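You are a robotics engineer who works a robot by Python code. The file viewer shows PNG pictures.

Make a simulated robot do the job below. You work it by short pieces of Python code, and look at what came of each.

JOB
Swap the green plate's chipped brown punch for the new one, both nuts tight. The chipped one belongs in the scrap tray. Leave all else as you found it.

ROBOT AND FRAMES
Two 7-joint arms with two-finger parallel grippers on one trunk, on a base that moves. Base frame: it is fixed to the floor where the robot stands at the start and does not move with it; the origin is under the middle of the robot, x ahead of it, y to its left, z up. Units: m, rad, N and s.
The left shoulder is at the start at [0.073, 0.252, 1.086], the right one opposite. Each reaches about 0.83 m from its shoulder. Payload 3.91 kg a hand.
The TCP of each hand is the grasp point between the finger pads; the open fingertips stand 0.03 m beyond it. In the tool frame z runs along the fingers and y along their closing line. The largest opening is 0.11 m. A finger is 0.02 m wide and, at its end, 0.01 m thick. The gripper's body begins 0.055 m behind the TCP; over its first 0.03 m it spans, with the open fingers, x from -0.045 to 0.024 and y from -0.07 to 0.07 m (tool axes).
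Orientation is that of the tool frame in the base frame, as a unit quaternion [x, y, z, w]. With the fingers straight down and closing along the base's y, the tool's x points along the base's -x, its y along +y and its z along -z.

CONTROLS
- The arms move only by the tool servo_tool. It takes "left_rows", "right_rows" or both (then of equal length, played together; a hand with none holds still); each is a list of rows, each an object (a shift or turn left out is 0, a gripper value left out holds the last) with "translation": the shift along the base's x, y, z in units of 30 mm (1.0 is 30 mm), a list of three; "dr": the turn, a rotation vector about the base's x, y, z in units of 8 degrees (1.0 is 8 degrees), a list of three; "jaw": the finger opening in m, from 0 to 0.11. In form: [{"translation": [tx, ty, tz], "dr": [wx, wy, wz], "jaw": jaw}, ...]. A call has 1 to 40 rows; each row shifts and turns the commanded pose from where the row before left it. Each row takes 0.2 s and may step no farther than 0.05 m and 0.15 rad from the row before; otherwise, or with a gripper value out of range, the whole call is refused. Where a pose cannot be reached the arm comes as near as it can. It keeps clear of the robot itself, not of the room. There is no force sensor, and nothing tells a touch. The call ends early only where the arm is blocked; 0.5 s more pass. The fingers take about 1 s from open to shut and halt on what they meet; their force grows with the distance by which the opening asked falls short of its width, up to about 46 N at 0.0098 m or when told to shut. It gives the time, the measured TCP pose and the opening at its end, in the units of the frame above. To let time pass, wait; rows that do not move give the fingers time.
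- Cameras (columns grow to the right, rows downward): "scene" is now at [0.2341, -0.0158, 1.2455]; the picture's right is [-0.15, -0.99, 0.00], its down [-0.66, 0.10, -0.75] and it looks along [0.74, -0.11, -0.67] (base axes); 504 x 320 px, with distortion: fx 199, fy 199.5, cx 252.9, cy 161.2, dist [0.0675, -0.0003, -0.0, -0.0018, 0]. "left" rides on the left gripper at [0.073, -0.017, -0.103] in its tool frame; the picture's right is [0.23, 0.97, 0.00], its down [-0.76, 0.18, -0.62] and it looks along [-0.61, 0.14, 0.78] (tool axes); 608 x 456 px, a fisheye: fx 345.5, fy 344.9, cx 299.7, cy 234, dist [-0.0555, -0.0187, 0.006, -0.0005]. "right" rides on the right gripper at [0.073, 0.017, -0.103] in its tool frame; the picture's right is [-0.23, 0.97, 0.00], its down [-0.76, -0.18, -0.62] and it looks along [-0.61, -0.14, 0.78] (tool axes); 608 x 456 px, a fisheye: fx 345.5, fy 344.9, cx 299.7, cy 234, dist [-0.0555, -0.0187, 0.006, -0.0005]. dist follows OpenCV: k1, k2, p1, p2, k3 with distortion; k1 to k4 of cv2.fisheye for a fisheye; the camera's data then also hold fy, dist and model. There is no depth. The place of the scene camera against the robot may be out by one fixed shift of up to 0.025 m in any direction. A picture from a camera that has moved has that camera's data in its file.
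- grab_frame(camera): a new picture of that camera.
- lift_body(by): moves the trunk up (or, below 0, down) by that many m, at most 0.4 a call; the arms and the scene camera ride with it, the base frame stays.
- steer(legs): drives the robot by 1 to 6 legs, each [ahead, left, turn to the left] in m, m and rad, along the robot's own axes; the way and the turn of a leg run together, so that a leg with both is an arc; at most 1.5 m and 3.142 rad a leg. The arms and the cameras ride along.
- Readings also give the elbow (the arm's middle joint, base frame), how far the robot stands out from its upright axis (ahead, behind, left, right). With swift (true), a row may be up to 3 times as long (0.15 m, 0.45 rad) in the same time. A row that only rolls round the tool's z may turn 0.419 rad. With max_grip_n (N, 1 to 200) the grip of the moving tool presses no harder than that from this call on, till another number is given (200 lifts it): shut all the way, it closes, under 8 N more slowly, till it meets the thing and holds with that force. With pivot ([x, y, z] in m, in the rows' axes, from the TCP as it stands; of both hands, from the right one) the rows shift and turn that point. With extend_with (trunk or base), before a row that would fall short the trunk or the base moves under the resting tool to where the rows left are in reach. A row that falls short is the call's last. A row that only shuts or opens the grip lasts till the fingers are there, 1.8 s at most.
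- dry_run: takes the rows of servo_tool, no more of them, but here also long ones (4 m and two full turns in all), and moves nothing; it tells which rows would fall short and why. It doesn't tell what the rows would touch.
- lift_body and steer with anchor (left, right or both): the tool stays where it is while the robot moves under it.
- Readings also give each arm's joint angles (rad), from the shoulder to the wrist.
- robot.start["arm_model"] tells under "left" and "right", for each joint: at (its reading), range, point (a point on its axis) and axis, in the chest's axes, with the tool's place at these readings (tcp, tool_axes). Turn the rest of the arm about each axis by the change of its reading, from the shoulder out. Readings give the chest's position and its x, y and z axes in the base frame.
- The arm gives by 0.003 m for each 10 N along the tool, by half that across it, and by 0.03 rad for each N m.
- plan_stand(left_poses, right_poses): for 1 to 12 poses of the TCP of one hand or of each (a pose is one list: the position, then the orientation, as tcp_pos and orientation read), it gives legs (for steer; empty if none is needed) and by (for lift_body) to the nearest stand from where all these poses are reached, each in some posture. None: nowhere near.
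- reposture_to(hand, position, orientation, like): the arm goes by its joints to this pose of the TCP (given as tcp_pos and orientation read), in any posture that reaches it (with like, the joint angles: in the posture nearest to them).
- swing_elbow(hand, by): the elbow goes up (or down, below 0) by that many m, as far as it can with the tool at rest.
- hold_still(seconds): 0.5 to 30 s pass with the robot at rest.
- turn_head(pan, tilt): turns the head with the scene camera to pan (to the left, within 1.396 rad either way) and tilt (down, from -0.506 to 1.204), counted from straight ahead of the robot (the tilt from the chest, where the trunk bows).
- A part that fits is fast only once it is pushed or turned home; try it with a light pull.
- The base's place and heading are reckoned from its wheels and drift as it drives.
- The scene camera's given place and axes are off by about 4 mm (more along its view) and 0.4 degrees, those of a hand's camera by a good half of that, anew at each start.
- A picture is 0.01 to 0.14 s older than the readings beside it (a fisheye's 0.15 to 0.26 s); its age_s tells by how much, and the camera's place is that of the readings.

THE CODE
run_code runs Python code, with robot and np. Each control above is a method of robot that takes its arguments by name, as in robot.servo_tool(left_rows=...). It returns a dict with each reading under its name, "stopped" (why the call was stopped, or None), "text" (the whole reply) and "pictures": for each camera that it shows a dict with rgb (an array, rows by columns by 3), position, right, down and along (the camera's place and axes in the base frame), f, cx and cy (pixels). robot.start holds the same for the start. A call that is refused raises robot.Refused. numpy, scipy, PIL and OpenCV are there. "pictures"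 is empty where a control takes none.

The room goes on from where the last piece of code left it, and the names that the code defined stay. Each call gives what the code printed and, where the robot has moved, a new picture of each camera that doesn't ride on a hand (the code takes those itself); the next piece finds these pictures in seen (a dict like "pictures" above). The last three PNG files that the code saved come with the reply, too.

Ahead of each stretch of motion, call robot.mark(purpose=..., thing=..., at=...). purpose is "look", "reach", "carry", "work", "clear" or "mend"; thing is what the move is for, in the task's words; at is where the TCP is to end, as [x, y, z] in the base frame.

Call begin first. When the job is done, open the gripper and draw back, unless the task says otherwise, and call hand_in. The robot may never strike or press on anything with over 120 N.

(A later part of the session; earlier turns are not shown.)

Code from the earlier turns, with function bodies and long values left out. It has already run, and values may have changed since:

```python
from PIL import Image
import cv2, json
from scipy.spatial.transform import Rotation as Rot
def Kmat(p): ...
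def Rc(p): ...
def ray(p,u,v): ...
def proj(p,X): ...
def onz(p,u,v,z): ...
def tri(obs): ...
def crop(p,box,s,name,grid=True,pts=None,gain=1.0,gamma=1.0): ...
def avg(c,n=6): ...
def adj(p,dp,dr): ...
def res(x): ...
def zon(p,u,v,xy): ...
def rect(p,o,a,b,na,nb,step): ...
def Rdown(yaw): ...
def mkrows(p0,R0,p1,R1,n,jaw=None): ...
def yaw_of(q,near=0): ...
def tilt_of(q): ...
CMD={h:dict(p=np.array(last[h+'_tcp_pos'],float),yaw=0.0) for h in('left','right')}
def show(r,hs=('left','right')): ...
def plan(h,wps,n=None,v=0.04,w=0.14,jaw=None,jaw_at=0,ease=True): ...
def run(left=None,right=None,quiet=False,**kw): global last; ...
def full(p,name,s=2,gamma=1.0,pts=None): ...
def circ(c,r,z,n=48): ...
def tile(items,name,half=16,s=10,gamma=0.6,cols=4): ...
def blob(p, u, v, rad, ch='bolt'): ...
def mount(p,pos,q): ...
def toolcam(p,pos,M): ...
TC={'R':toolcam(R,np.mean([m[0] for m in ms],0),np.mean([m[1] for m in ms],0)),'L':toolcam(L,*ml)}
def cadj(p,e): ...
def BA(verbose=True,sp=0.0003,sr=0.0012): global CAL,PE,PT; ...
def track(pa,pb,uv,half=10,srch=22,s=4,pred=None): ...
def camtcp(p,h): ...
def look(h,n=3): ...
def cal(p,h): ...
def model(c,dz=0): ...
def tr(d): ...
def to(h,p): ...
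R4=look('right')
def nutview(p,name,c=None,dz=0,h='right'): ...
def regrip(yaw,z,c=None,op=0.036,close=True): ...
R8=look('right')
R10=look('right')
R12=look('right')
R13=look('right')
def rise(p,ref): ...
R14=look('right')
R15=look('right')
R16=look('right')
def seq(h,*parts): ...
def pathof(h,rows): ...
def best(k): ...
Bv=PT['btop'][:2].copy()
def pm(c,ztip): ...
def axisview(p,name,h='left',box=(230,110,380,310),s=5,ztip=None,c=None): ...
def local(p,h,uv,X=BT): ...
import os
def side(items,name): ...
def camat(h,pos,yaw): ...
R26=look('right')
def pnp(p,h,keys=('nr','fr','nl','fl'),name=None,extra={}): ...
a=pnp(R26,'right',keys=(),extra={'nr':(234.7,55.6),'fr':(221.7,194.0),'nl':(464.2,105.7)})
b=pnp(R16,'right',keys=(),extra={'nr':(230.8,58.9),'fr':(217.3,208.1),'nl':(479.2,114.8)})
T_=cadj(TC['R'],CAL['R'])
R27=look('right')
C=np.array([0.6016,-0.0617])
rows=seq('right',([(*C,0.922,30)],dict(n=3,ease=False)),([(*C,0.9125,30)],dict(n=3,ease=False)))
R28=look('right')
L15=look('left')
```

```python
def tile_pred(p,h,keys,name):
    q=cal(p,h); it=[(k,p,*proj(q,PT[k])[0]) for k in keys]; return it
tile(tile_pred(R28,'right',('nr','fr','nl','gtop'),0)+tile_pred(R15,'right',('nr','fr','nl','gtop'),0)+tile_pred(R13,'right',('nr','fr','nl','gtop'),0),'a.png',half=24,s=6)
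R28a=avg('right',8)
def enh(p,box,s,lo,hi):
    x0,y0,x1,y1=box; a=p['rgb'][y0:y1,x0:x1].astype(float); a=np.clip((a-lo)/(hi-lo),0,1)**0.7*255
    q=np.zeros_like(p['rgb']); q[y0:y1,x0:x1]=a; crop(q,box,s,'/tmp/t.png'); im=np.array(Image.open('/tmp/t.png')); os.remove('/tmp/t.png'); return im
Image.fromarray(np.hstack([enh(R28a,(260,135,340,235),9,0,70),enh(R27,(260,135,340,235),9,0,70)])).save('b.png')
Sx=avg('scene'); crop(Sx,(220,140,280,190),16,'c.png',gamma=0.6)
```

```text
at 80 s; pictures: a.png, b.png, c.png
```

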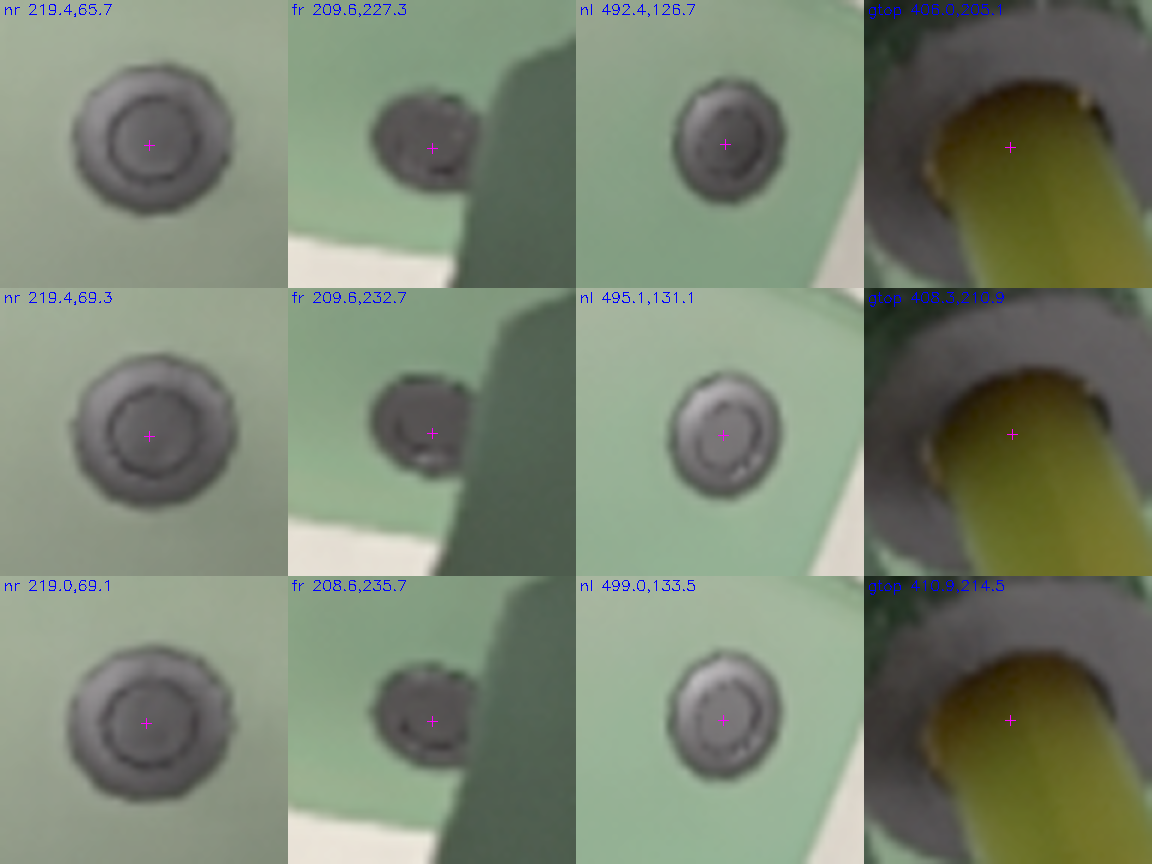

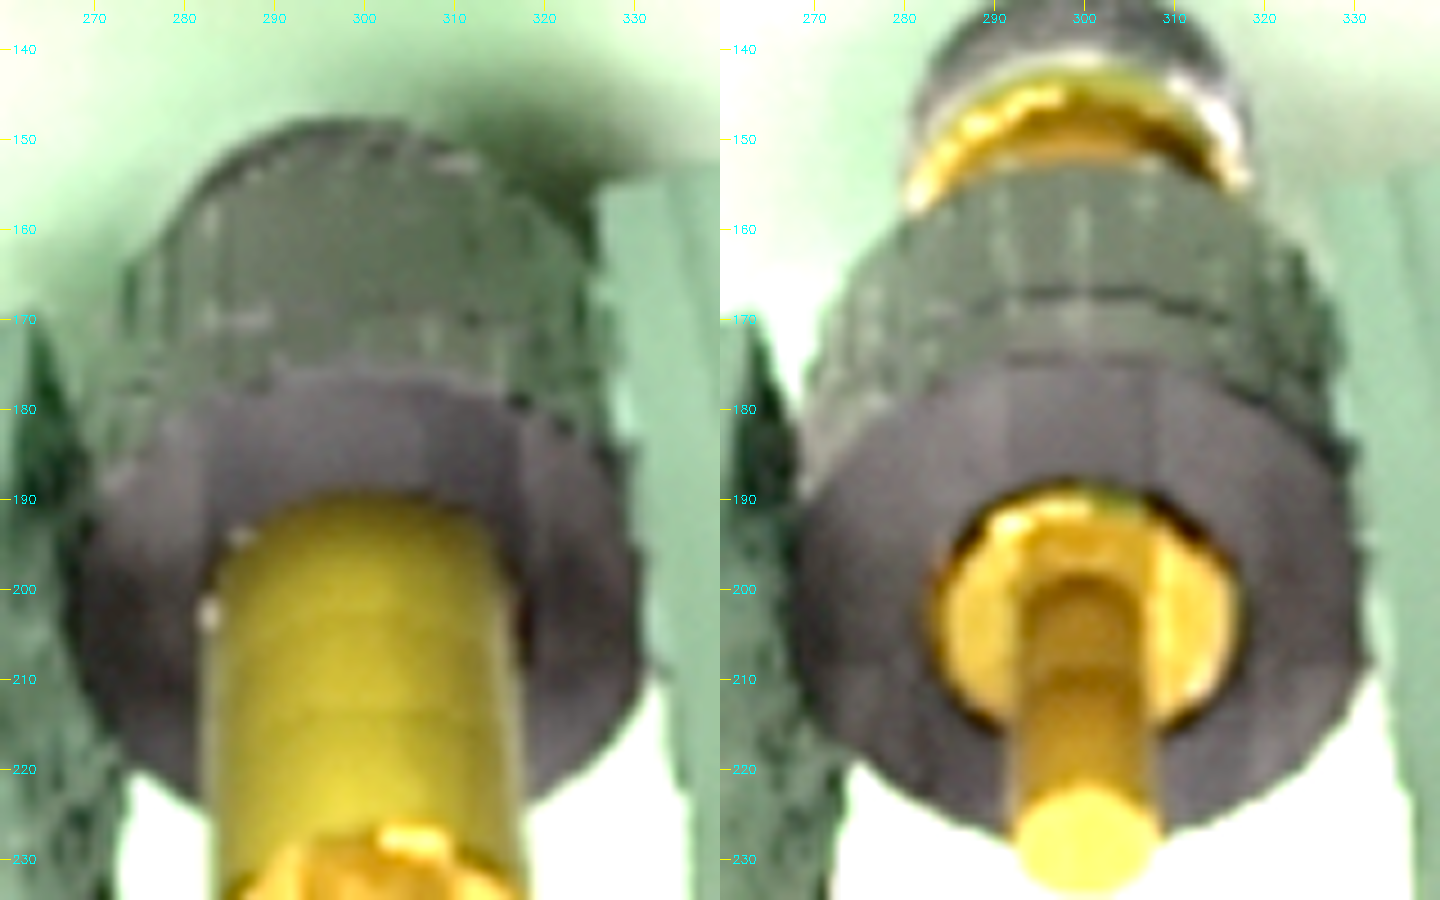

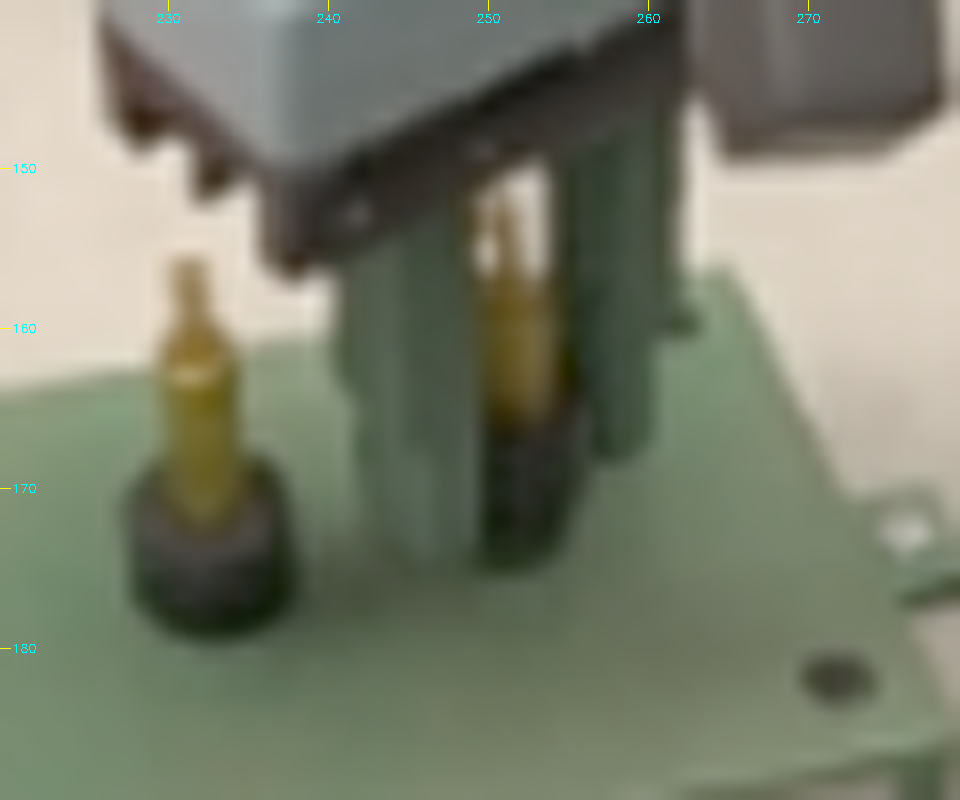

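```python
a=pnp(R28,'right',keys=(),extra={'nr':(219.9,64.5),'fr':(208.9,226.1),'nl':(493.1,126.2)})
b=pnp(R15,'right',keys=(),extra={'nr':(220.2,68.5),'fr':(208.9,231.5),'nl':(495.4,131.1)})
c=pnp(R13,'right',keys=(),extra={'nr':(219.8,69.3),'fr':(208.3,235.0),'nl':(499.2,132.8)})
print((a-b)*1000,(a-c)*1000)
for nm,p,X in(('now',R28,a),('R15',R15,b),('R13',R13,c)):
    print(nm,'nut bottom centre',(X+p['Rt'].apply([-0.0011,0,0.0325])).round(4))
def nutm(zt,tilt,x=-0.0011,y=0):
    P_=np.vstack([circ((0,0),.0130,0),circ((0,0),.0130,.018),circ((0,0),.0130,.006),circ((0,0),.0068,0)])-[0,0,.008]
    return Rot.from_euler('y',tilt,degrees=True).apply(P_)+[x,y,zt+.008]
def ov(p,pts,box=(260,135,340,235),s=9):
    im=enh(p,box,s,0,70)
    for u,v in proj(T_,pts): cv2.circle(im,(int((u-box[0]+.5)*s),int((v-box[1]+.5)*s)),1,(255,0,255),-1)
    return im
Image.fromarray(np.hstack([ov(R28a,nutm(0.0140,3)),ov(R27,nutm(0.0145,0))])).save('b.png')
```

```text
pnp tcp [ 0.6019 -0.061   0.9193] res {'nr': [-0.2, -0.1], 'fr': [0.7, 0.4], 'nl': [-0.2, -0.2]}
pnp tcp [ 0.6009 -0.062   0.9166] res {'nr': [-0.2, -0.0], 'fr': [0.8, 0.5], 'nl': [-0.1, -0.3]}
pnp tcp [ 0.6016 -0.062   0.9134] res {'nr': [-0.3, -0.6], 'fr': [0.7, 0.2], 'nl': [-0.2, 0.3]}
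[1.03476449 1.00147606 2.73578666] [0.36240205 1.01999683 5.86584814]
now nut bottom centre [ 0.6031 -0.0605  0.8868]
R15 nut bottom centre [ 0.6019 -0.0614  0.8841]
R13 nut bottom centre [ 0.6023 -0.0616  0.8809]
at 80 s; pictures: b.png
```

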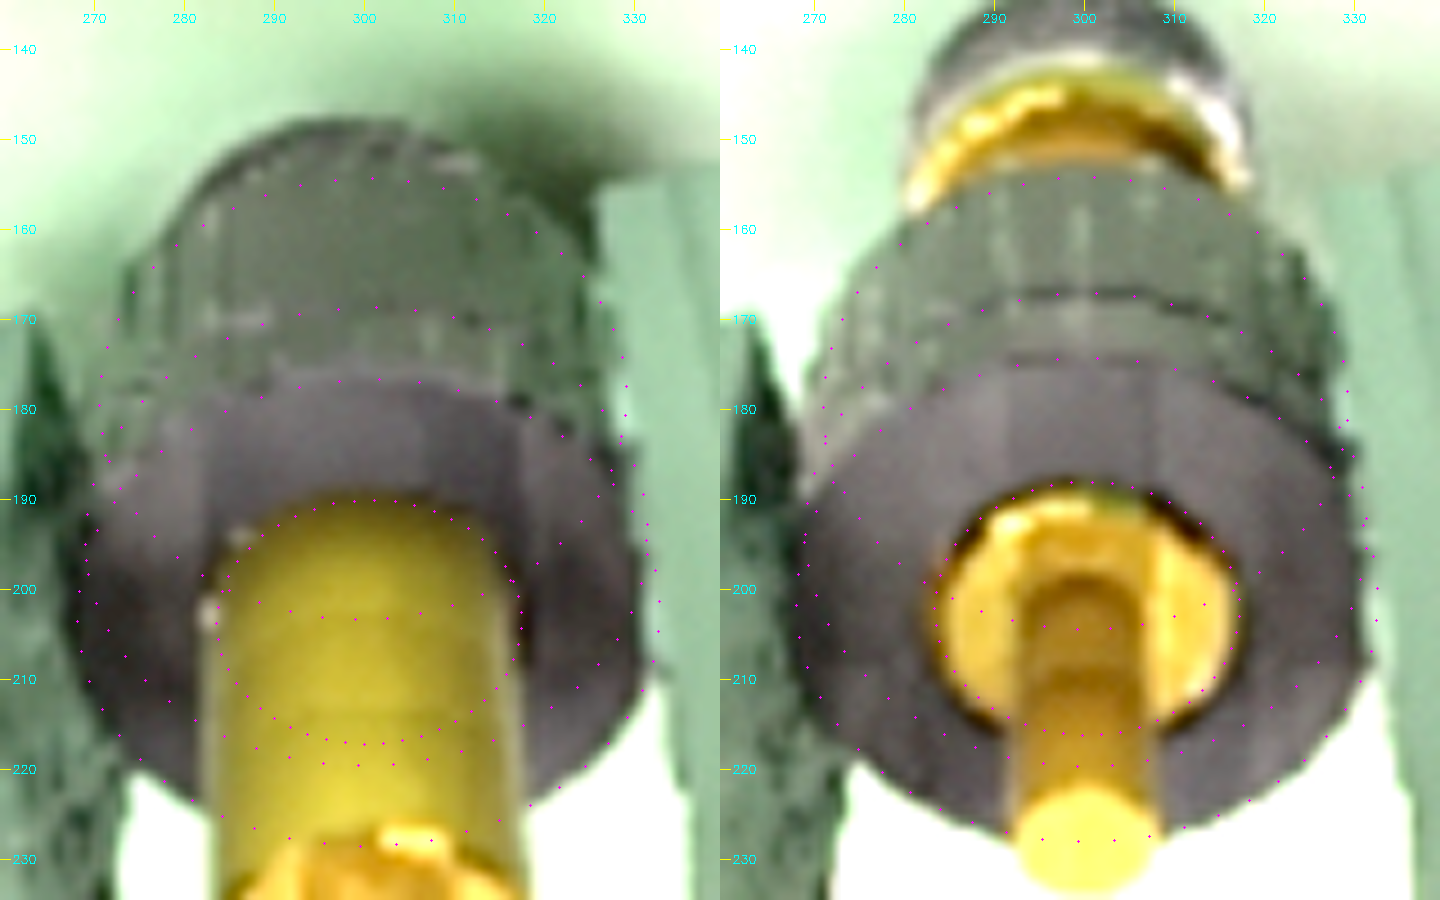

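```python
robot.mark(purpose='mend',thing="the nut, centred on the boss",at=[0.6009,-0.0625,0.9145])
r=run(right=[{'translation':tr([0,0,0.005])},{'translation':tr([-0.0007,-0.0008,0.0045])},{},{}])
R29=look('right',6)
def bolts(p,ref,obs):
    out={}
    q0,q1=cal(ref,'right'),cal(p,'right')
    for k,uv in obs.items():
        pred=np.array(uv)+proj(q1,PT[k])[0]-proj(q0,PT[k])[0]
        off=np.array((-5,0)) if k=='fr' else np.zeros(2)
        n,c=track(ref,p,np.array(uv)+off,half=15 if k=='nr' else 12 if k=='nl' else 9,srch=6,s=8,pred=pred+off); out[k]=np.array(n)-off
    return out
O28={'nr':(219.9,64.5),'fr':(208.9,226.1),'nl':(493.1,126.2)}
a=pnp(R29,'right',keys=(),extra=bolts(R29,R28,O28),name='a.png'); print('vs on-thread',((a-(b+c)/2)*1000).round(1))
Image.fromarray(np.hstack([ov(R29,nutm(0.0145,0)),ov(R27,nutm(0.0145,0))])).save('b.png')
```

```text
t 80.7 stopped None
right [0.6012, -0.0624, 0.9235] err mm [0.3 0.1 1.5] yaw 30.02 cmd 30.0 tilt [0.19 0.17] open 0.0254 q [2.227, 0.227, -1.684, 1.204, -1.433, 1.529, -2.698]
right camTCP [ 0.6002 -0.0612  0.9213] err [-0.7  1.3 -0.7] yaw 30.08 tilt [0.06 0.08]
pnp tcp [ 0.6013 -0.0622  0.9212] res {'nr': [-0.2, -0.1], 'fr': [0.4, 0.2], 'nl': [-0.1, -0.1]}
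vs on-thread [ 0.1 -0.1  6.2]
at 81 s; pictures: scene, a.png, b.png
```

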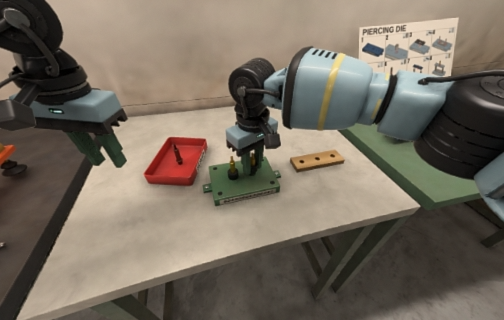

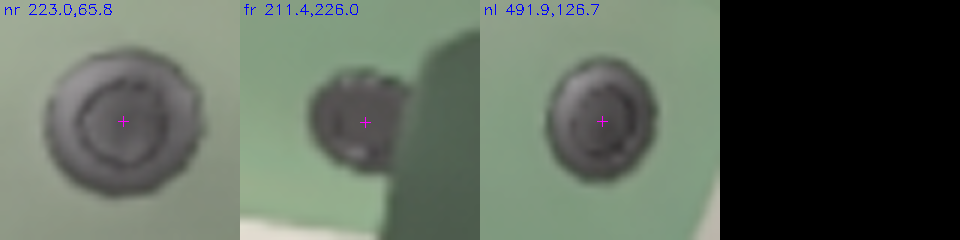

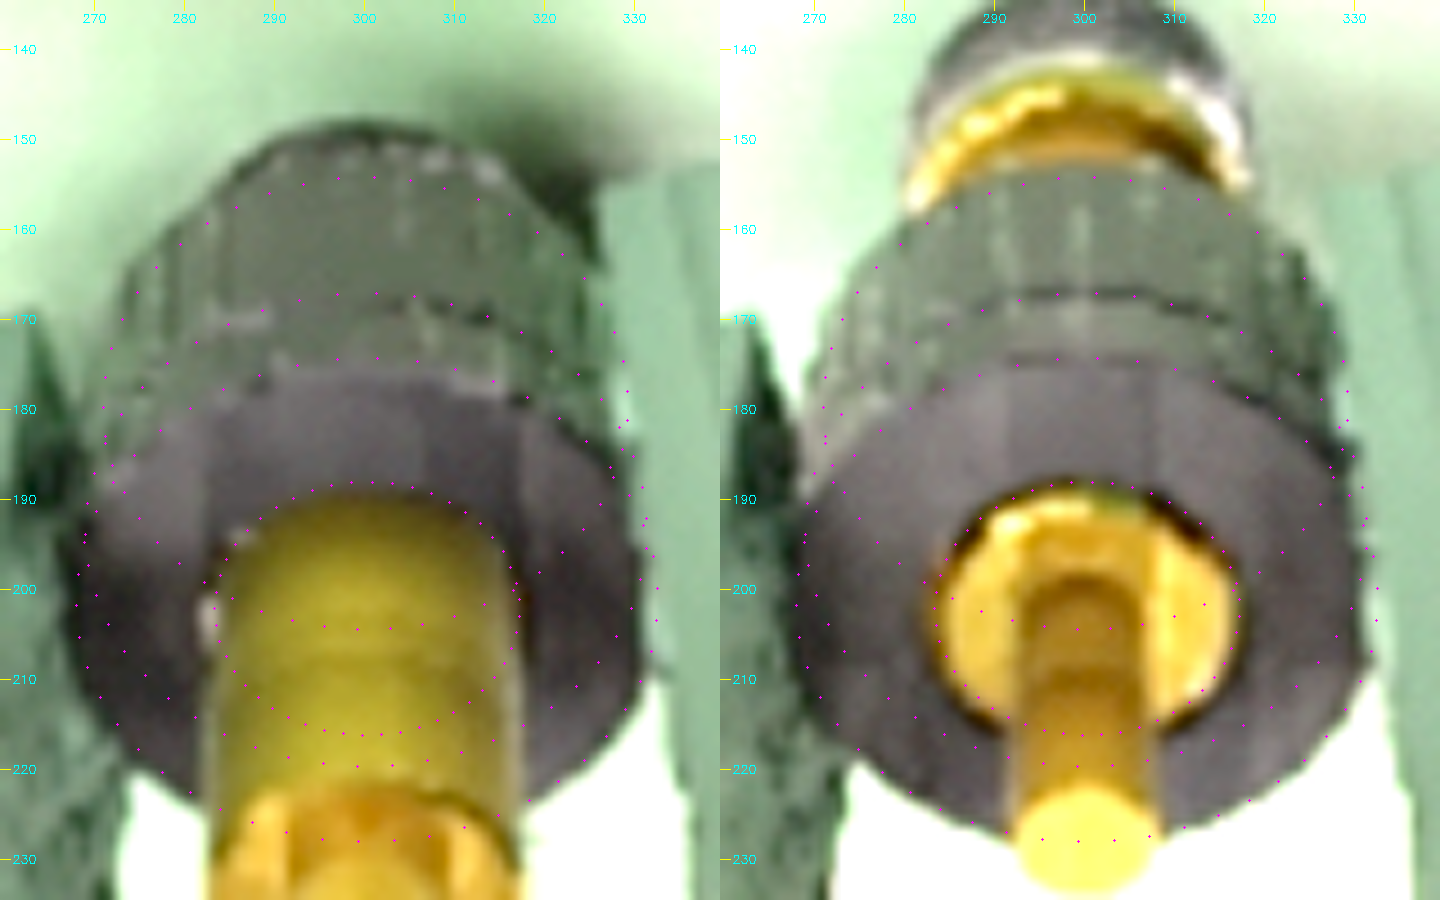

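```python
r=run(right=[{'translation':tr([0,0,-0.002])}]*3+[{},{}])
R30=look('right',6)
a=pnp(R30,'right',keys=(),extra=bolts(R30,R28,O28)); print('vs on-thread',((a-(b+c)/2)*1000).round(1))
Image.fromarray(np.hstack([ov(R30,nutm(0.0145,0)),ov(R29,nutm(0.0145,0))])).save('b.png')
```

```text
t 81.9 stopped None
right [0.6004, -0.0629, 0.9202] err mm [-0.5 -0.4  4.2] yaw 30.13 cmd 30.0 tilt [0.24 0.42] open 0.0254 q [2.22, 0.234, -1.684, 1.213, -1.438, 1.52, -2.697]
right camTCP [ 0.5993 -0.062   0.9196] err [-1.6  0.5  3.6] yaw 30.16 tilt [0.28 0.33]
pnp tcp [ 0.6002 -0.0626  0.9198] res {'nr': [-0.2, -0.1], 'fr': [0.5, 0.3], 'nl': [-0.1, -0.1]}
vs on-thread [-1.  -0.6  4.8]
at 82 s; pictures: scene, b.png
```

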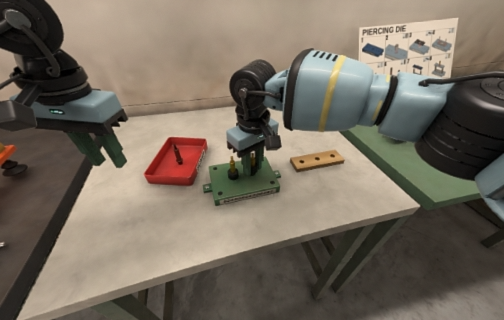

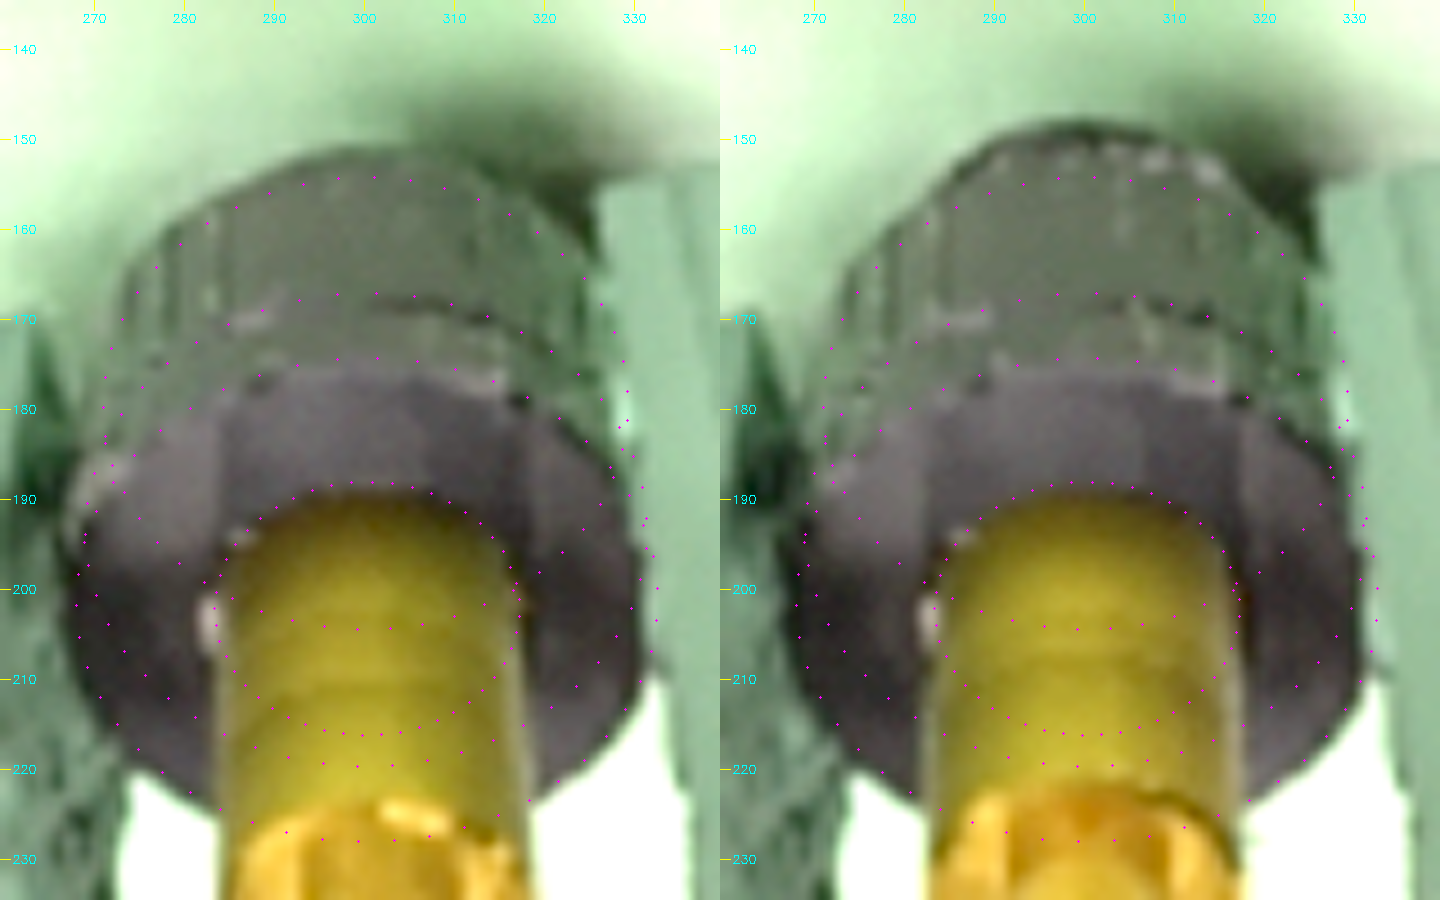

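```python
robot.mark(purpose='work',thing="the nut, started on its thread",at=[*C,0.914])
r=run(right=plan('right',[(0.6018,-0.0617,0.9162,0)],n=5,ease=False)+[{},{}])
R31=look('right',6)
Image.fromarray(np.hstack([ov(R31,nutm(0.0145,0),box=(260,135,340,295),s=7),ov(R30,nutm(0.0145,0),box=(260,135,340,295),s=7)])).save('b.png')
```

```text
t 83.4 stopped None
right [0.601, -0.061, 0.912] err mm [-0.8  0.7 -4.2] yaw 0.23 cmd 0.0 tilt [-0.34 -0.  ] open 0.0254 q [2.217, 0.222, -1.698, 1.196, -1.431, 1.518, -2.183]
right camTCP [ 0.6012 -0.0605  0.9124] err [-0.6  1.2 -3.8] yaw 0.26 tilt [-0.52 -0.  ]
at 83 s; pictures: scene, b.png
```

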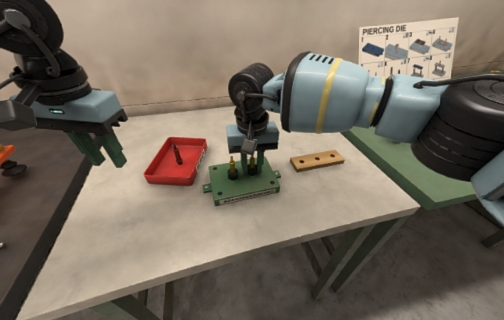

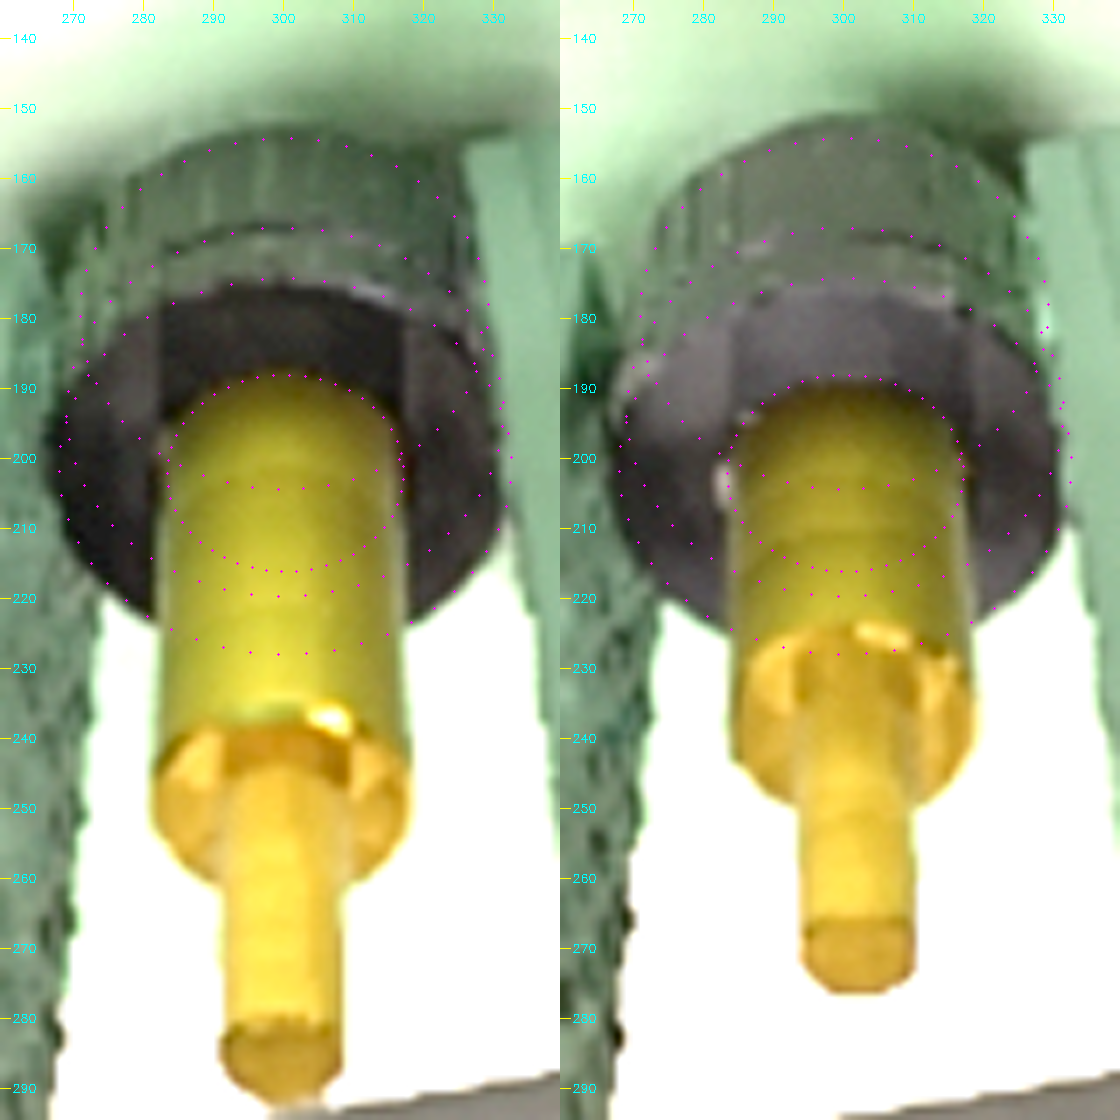

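```python
robot.mark(purpose='work',thing="the new punch's nut, screwed down",at=[*C,0.911])
rows=plan('right',[(*C,0.9125,-45),(*C,0.9112,-270)],w=0.33)
r=run(right=rows+[{},{}],swift=True)
R32=look('right',6)
def cmpv(ps,name,box=(262,140,345,300),s=6):
    Image.fromarray(np.hstack([enh(p,box,s,0,130) for p in ps])).save(name)
cmpv([R32,R12,R4],'a.png')
def rise2(p,ref):
    g=track(ref,p,(333,266),half=9,srch=10,s=8); n=track(ref,p,(301,172),half=22,srch=8,s=8)
    print('gold nut shift',np.round(np.array(g[0])-(333,266),2),g[1],'own nut shift',np.round(np.array(n[0])-(301,172),2),n[1])
for p in(R8,R10,R12,R14,R32): rise2(p,R4)
```

```text
t 87.1 stopped None
right [0.601, -0.062, 0.9129] err mm [-0.6 -0.3  1.7] yaw -270.16 cmd -270.0 tilt [ 0.16 -0.16] open 0.0254 q [2.367, 0.178, -1.988, 1.197, -1.19, 1.339, 2.494]
right camTCP [ 0.6023 -0.0616  0.9123] err [0.7 0.1 1.1] yaw -270.23 tilt [ 0.16 -0.24]
gold nut shift [0.   0.12] 0.962 own nut shift [-0.25  1.  ] 0.958
gold nut shift [-0.38 -1.88] 0.933 own nut shift [ 0.   -0.62] 0.97
gold nut shift [-0.38 -1.75] 0.949 own nut shift [-0.38  0.12] 0.966
gold nut shift [-0.38 -2.25] 0.934 own nut shift [-0.25  0.5 ] 0.944
gold nut shift [-0.38 -1.88] 0.87 own nut shift [0.12 0.38] 0.922
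at 87 s; pictures: scene, a.png
```

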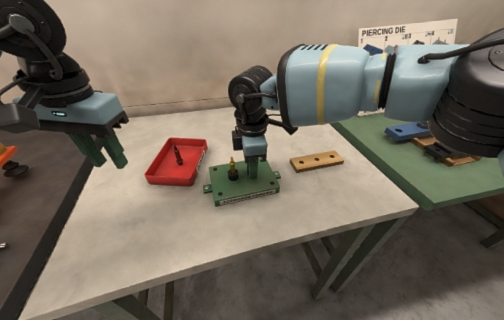

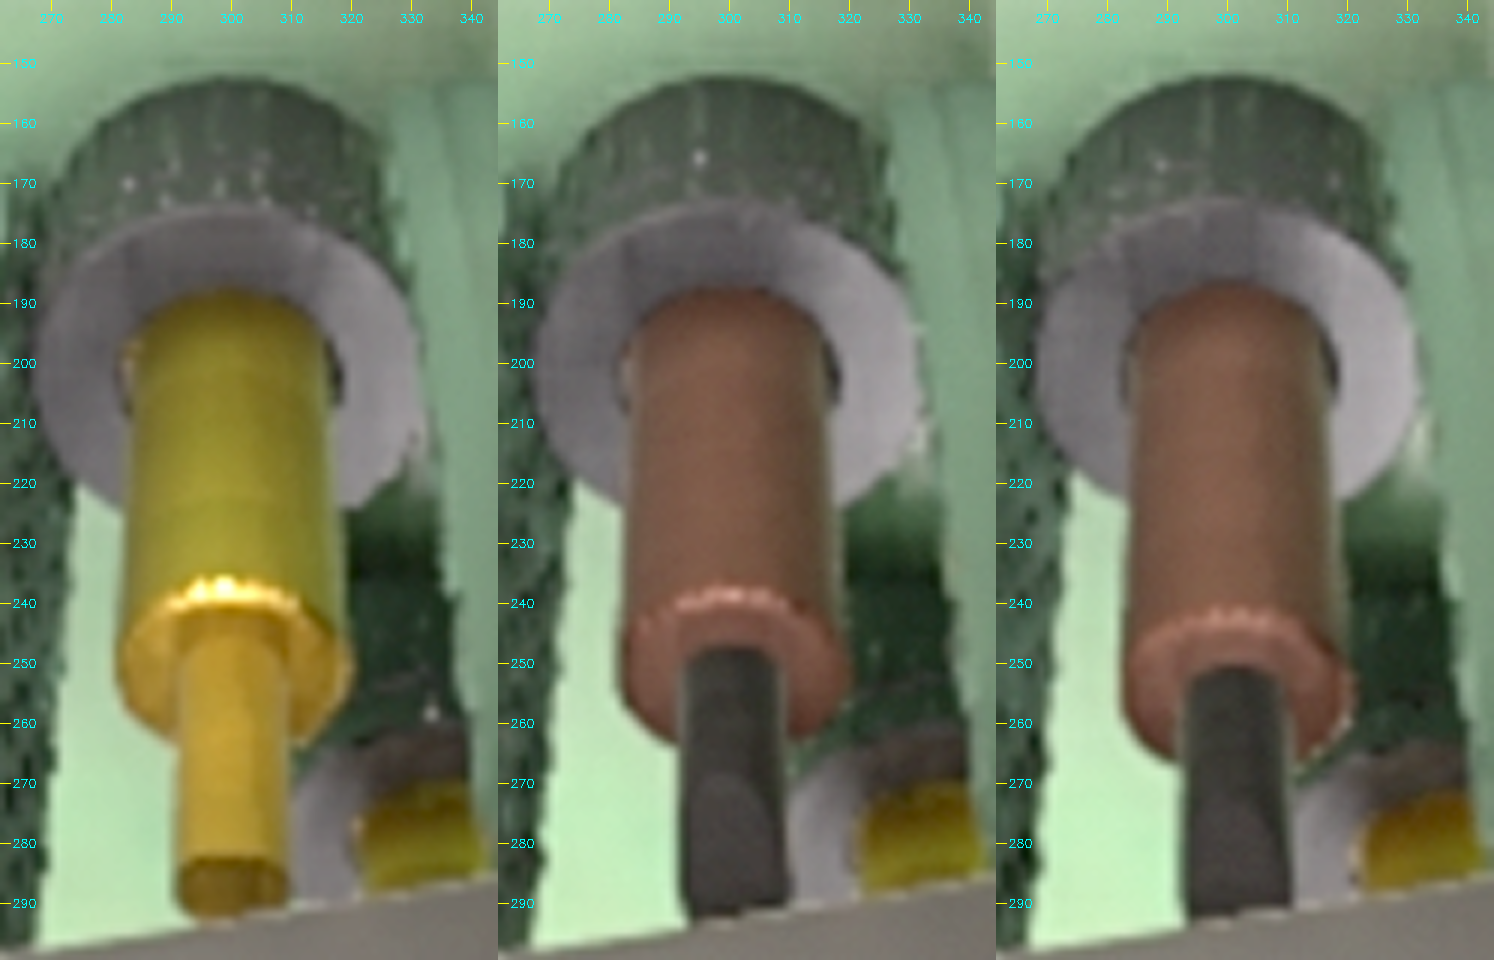

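```python
B=C.copy()
res_=[]
for z in (0.9120,0.9113):
    robot.mark(purpose='work',thing="the new punch's nut, screwed down",at=[*C,z-0.001])
    r=regrip(30,z)
    assert r['stopped'] is None and 0.024<r['right_opening']<0.028
    r=run(right=plan('right',[(*C,z-0.0012,-270)],w=0.36)+[{},{}],swift=True)
    p=look('right',4); rise2(p,R4); res_.append(p)
    if r['stopped'] or abs(np.degrees(yaw_of(r['right_orientation'],CMD['right']['yaw'])-CMD['right']['yaw']))>0.8: break
cmpv(res_+[R4],'a.png')
```

```text
t 92.3 stopped None
right [0.6013, -0.062, 0.9093] err mm [-0.3 -0.3 -2.7] yaw 30.02 cmd 30.0 tilt [0.05 0.25] open 0.0254 q [2.199, 0.229, -1.691, 1.206, -1.45, 1.508, -2.698]
t 96.0 stopped None
right [0.6031, -0.0617, 0.9084] err mm [ 1.5  0.  -2.4] yaw -270.16 cmd -270.0 tilt [-0.08 -0.08] open 0.0254 q [2.37, 0.183, -1.976, 1.203, -1.196, 1.346, 2.498]
right camTCP [ 0.6012 -0.0621  0.9082] err [-0.4 -0.4 -2.6] yaw -270.13 tilt [-0.02 -0.18]
gold nut shift [0.12 3.62] 0.902 own nut shift [0.12 4.62] 0.868
t 100.9 stopped None
right [0.6024, -0.0599, 0.9104] err mm [ 0.8  1.8 -0.9] yaw 30.02 cmd 30.0 tilt [ 0.14 -0.08] open 0.0254 q [2.18, 0.222, -1.667, 1.194, -1.473, 1.525, -2.7]
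t 104.6 stopped None
right [0.6005, -0.0613, 0.9095] err mm [-1.1  0.4 -0.6] yaw -270.16 cmd -270.0 tilt [-0.16  0.  ] open 0.0254 q [2.339, 0.183, -1.957, 1.194, -1.222, 1.349, 2.499]
right camTCP [ 0.6014 -0.0612  0.9082] err [-0.2  0.5 -1.9] yaw -270.07 tilt [-0.07 -0.17]
gold nut shift [-0.12  0.12] 0.916 own nut shift [-0.25  0.88] 0.831
at 105 s; pictures: scene, a.png
```

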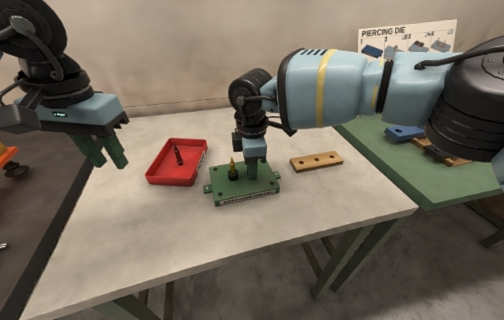

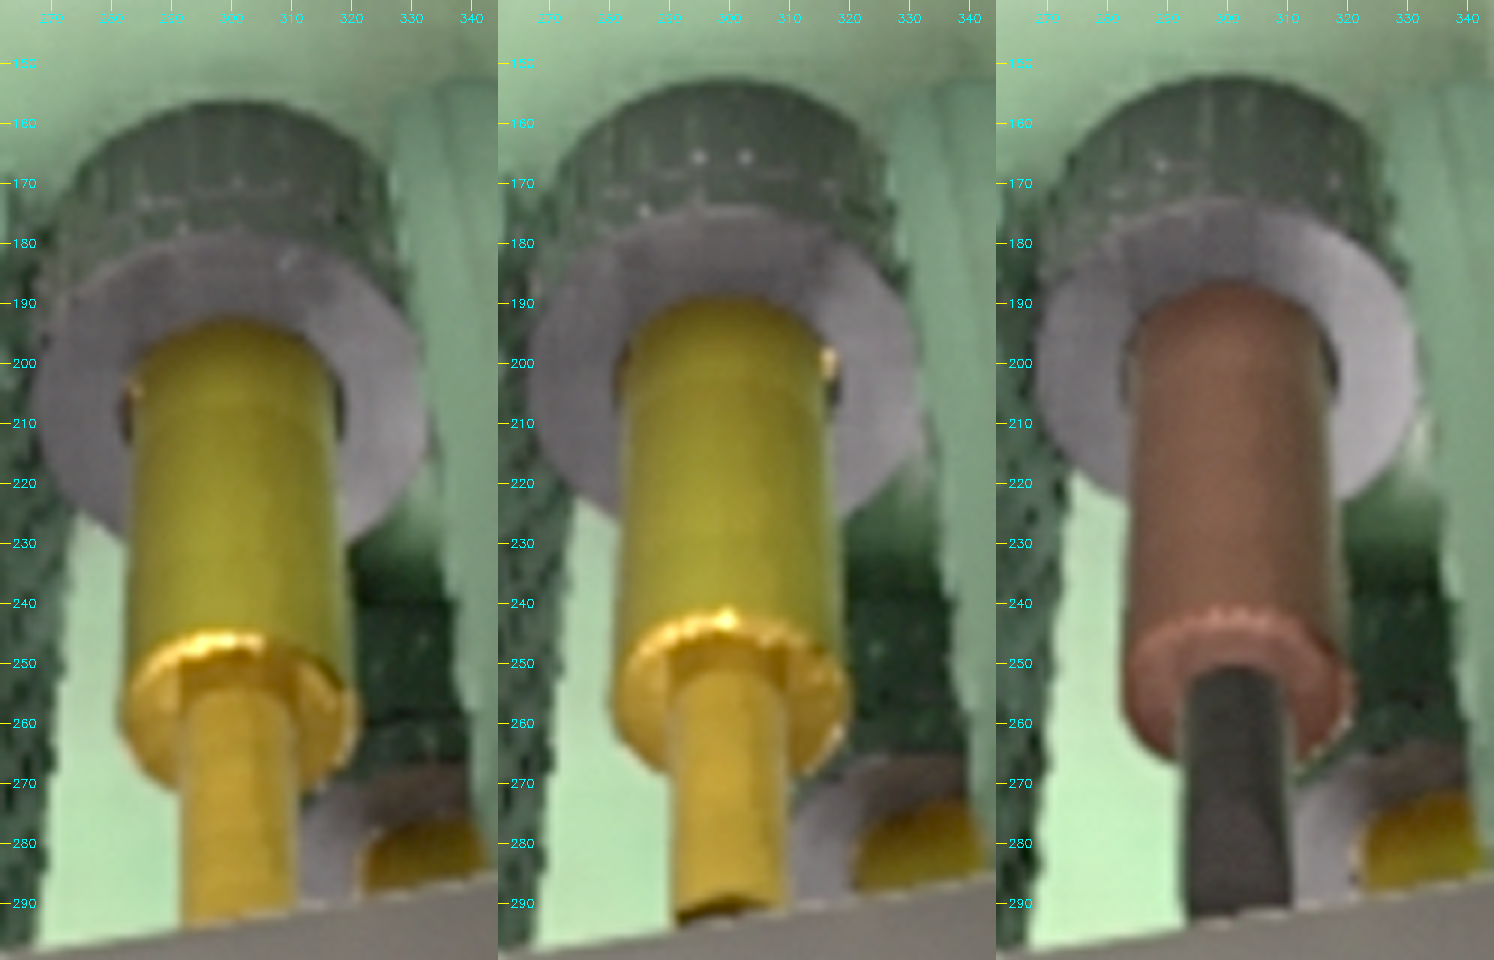

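```python
def lag(r): return np.degrees(yaw_of(r['right_orientation'],CMD['right']['yaw'])-CMD['right']['yaw'])
robot.mark(purpose='work',thing="the new punch's nut, tightened",at=[*C,0.910])
r=regrip(35,0.9108)
Ra=look('right',3)
r=run(right=plan('right',[(*C,0.9100,-180)],w=0.33),swift=True)
print('lag',lag(r))
Rb=look('right',3)
if r['stopped'] is None and lag(r)<0.8:
    r=run(right=plan('right',[(*C,0.9098,-270)],w=0.2)+[{},{}],swift=True)
    print('lag',lag(r))
    R33=look('right',4); rise2(R33,R4)
    cmpv([Ra,Rb,R33],'a.png')
else: cmpv([Ra,Rb],'a.png')
```

```text
t 109.4 stopped None
right [0.601, -0.0618, 0.9092] err mm [-0.6 -0.1 -1.6] yaw 35.17 cmd 35.0 tilt [0.07 0.14] open 0.0258 q [2.18, 0.225, -1.662, 1.197, -1.475, 1.527, -2.789]
right camTCP [ 0.6009 -0.0615  0.9077] err [-0.7  0.2 -3.1] yaw 35.15 tilt [-0.11  0.02]
t 112.4 stopped None
right [0.6017, -0.0611, 0.9099] err mm [ 0.1  0.6 -0.1] yaw -180.0 cmd -180.0 tilt [-0.11 -0.11] open 0.0258 q [2.295, 0.204, -1.855, 1.199, -1.307, 1.417, 0.948]
lag -0.00011459155899129314
right camTCP [ 0.602  -0.0621  0.9089] err [ 0.4 -0.4 -1.1] yaw -179.99 tilt [-0.15 -0.19]
t 114.6 stopped None
right [0.6022, -0.0606, 0.9097] err mm [ 0.6  1.1 -0.1] yaw -270.0 cmd -270.0 tilt [-0.08  0.08] open 0.0258 q [2.349, 0.183, -1.967, 1.197, -1.208, 1.344, 2.496]
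lag -5.731308804877866e-05
right camTCP [ 0.6019 -0.0622  0.907 ] err [ 0.3 -0.5 -2.8] yaw -270.23 tilt [-0.16 -0.1 ]
gold nut shift [0.75 4.38] 0.88 own nut shift [-0.25  1.62] 0.839
at 115 s; pictures: scene, a.png
```

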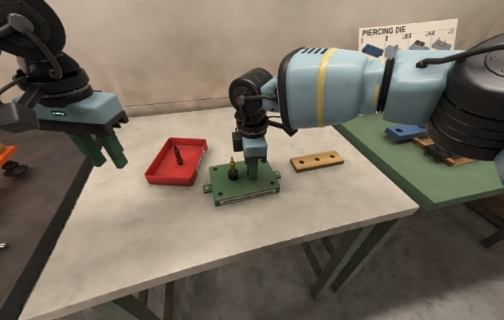

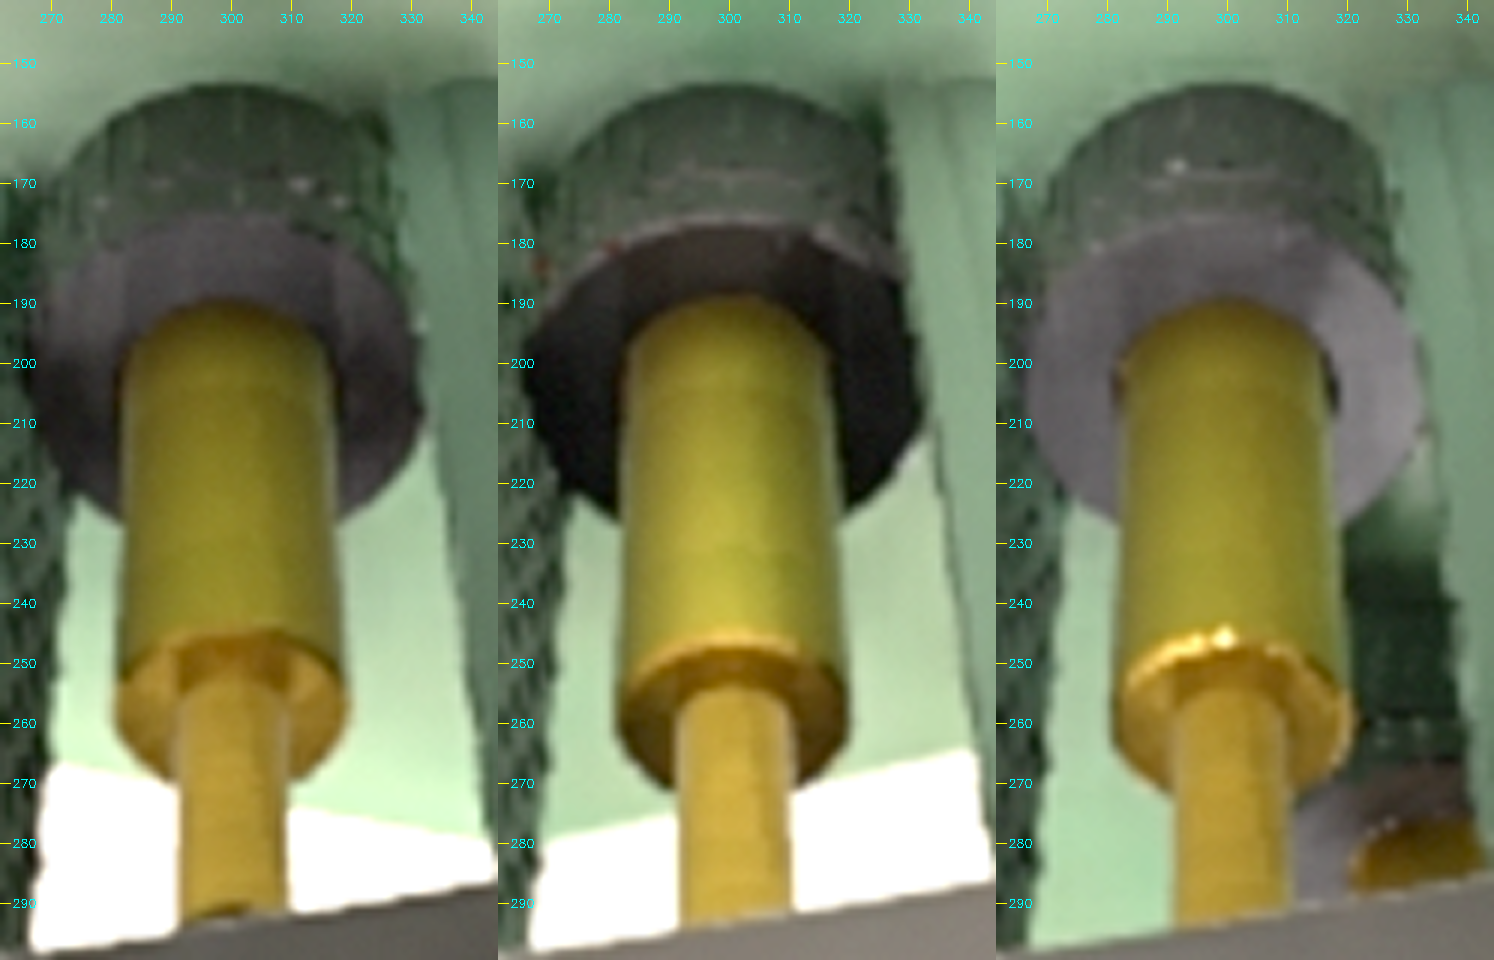

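```python
robot.mark(purpose='work',thing="the new punch's nut, tightened",at=[*C,0.910])
r=regrip(35,0.9108)
seqp=[look('right',3)]
for y in (-25,-85,-145,-205,-265):
    r=run(right=plan('right',[(*C,0.9102,y)],n=5,ease=False),swift=True,quiet=True)
    print(y,'lag',round(lag(r),2),r['right_tcp_pos'],r['right_opening'],r['stopped'],r['time'])
    seqp.append(look('right',3))
    if r['stopped'] or lag(r)>0.45: break
cmpv(seqp,'a.png',box=(262,140,340,230),s=4 if len(seqp)>3 else 6)
```

```text
t 119.2 stopped None
right [0.6023, -0.0607, 0.9084] err mm [ 0.7  1.  -2.4] yaw 35.53 cmd 35.0 tilt [0. 0.] open 0.0258 q [2.199, 0.225, -1.681, 1.199, -1.457, 1.518, -2.794]
right camTCP [ 0.6016 -0.062   0.9073] err [ 0.  -0.3 -3.5] yaw 35.43 tilt [-0.02  0.03]
-25 lag 0.29 [0.6024, -0.0612, 0.9082] 0.0258 None 121.0
right camTCP [ 0.6028 -0.0608  0.9085] err [ 1.2  0.9 -1.7] yaw -24.74 tilt [-0.06  0.08]
-85 lag 0.27 [0.6008, -0.0637, 0.908] 0.0258 None 122.4
right camTCP [ 0.6024 -0.0628  0.9087] err [ 0.8 -1.1 -1.5] yaw -84.78 tilt [-0.08  0.08]
-145 lag -0.09 [0.6004, -0.0635, 0.9079] 0.0258 None 123.8
right camTCP [ 0.6022 -0.0625  0.9083] err [ 0.6 -0.8 -1.9] yaw -145.01 tilt [ 0.04 -0.11]
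-205 lag 0.29 [0.6013, -0.0621, 0.9085] 0.0258 None 125.1
right camTCP [ 0.6006 -0.0616  0.9079] err [-1.   0.1 -2.3] yaw -204.75 tilt [-0.08  0.09]
-265 lag 1.0 [0.6017, -0.063, 0.9092] 0.0255 None 126.4
right camTCP [ 0.602  -0.0627  0.9081] err [ 0.4 -1.  -2.1] yaw -264.05 tilt [-0.28 -0.21]
at 126 s; pictures: scene, a.png
```

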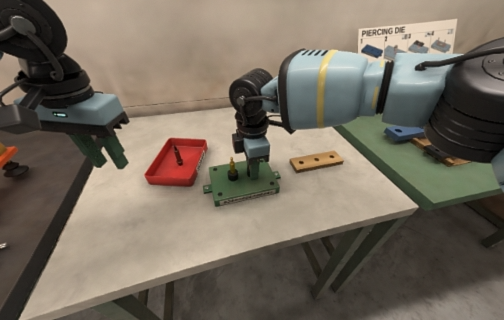

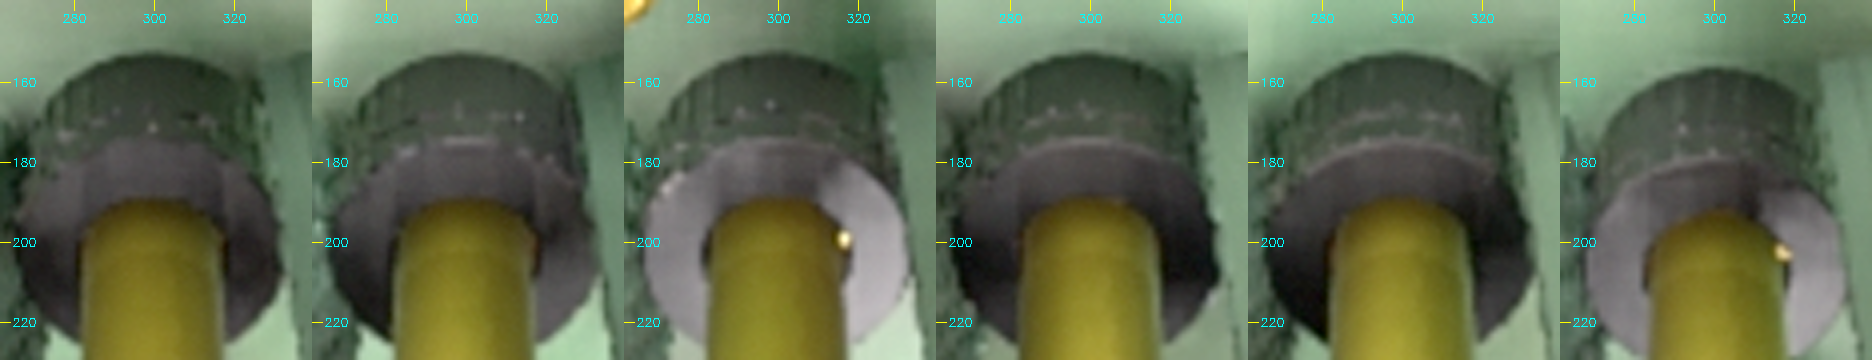

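```python
sq=[seqp[-1]]
r=run(right=[{'dr':[0,0,-5/8]}]*4+[{}]); print('lag',lag(r))
sq.append(look('right',6))
cmpv(sq,'a.png',box=(262,140,340,230),s=10)
rise2(sq[-1],R4)
```

```text
t 127.7 stopped None
right [0.602, -0.0607, 0.9083] err mm [ 0.4  1.  -1.9] yaw -284.79 cmd -285.0 tilt [-0.18 -0.14] open 0.0259 q [2.349, 0.178, -1.976, 1.192, -1.203, 1.34, 2.751]
lag 0.20729572523374593
right camTCP [ 0.6019 -0.0603  0.907 ] err [ 0.3  1.4 -3.2] yaw -284.79 tilt [-0.23 -0.19]
gold nut shift [  0.38 -10.  ] 0.296 own nut shift [-2.25 -1.  ] 0.779
at 128 s; pictures: scene, a.png
```

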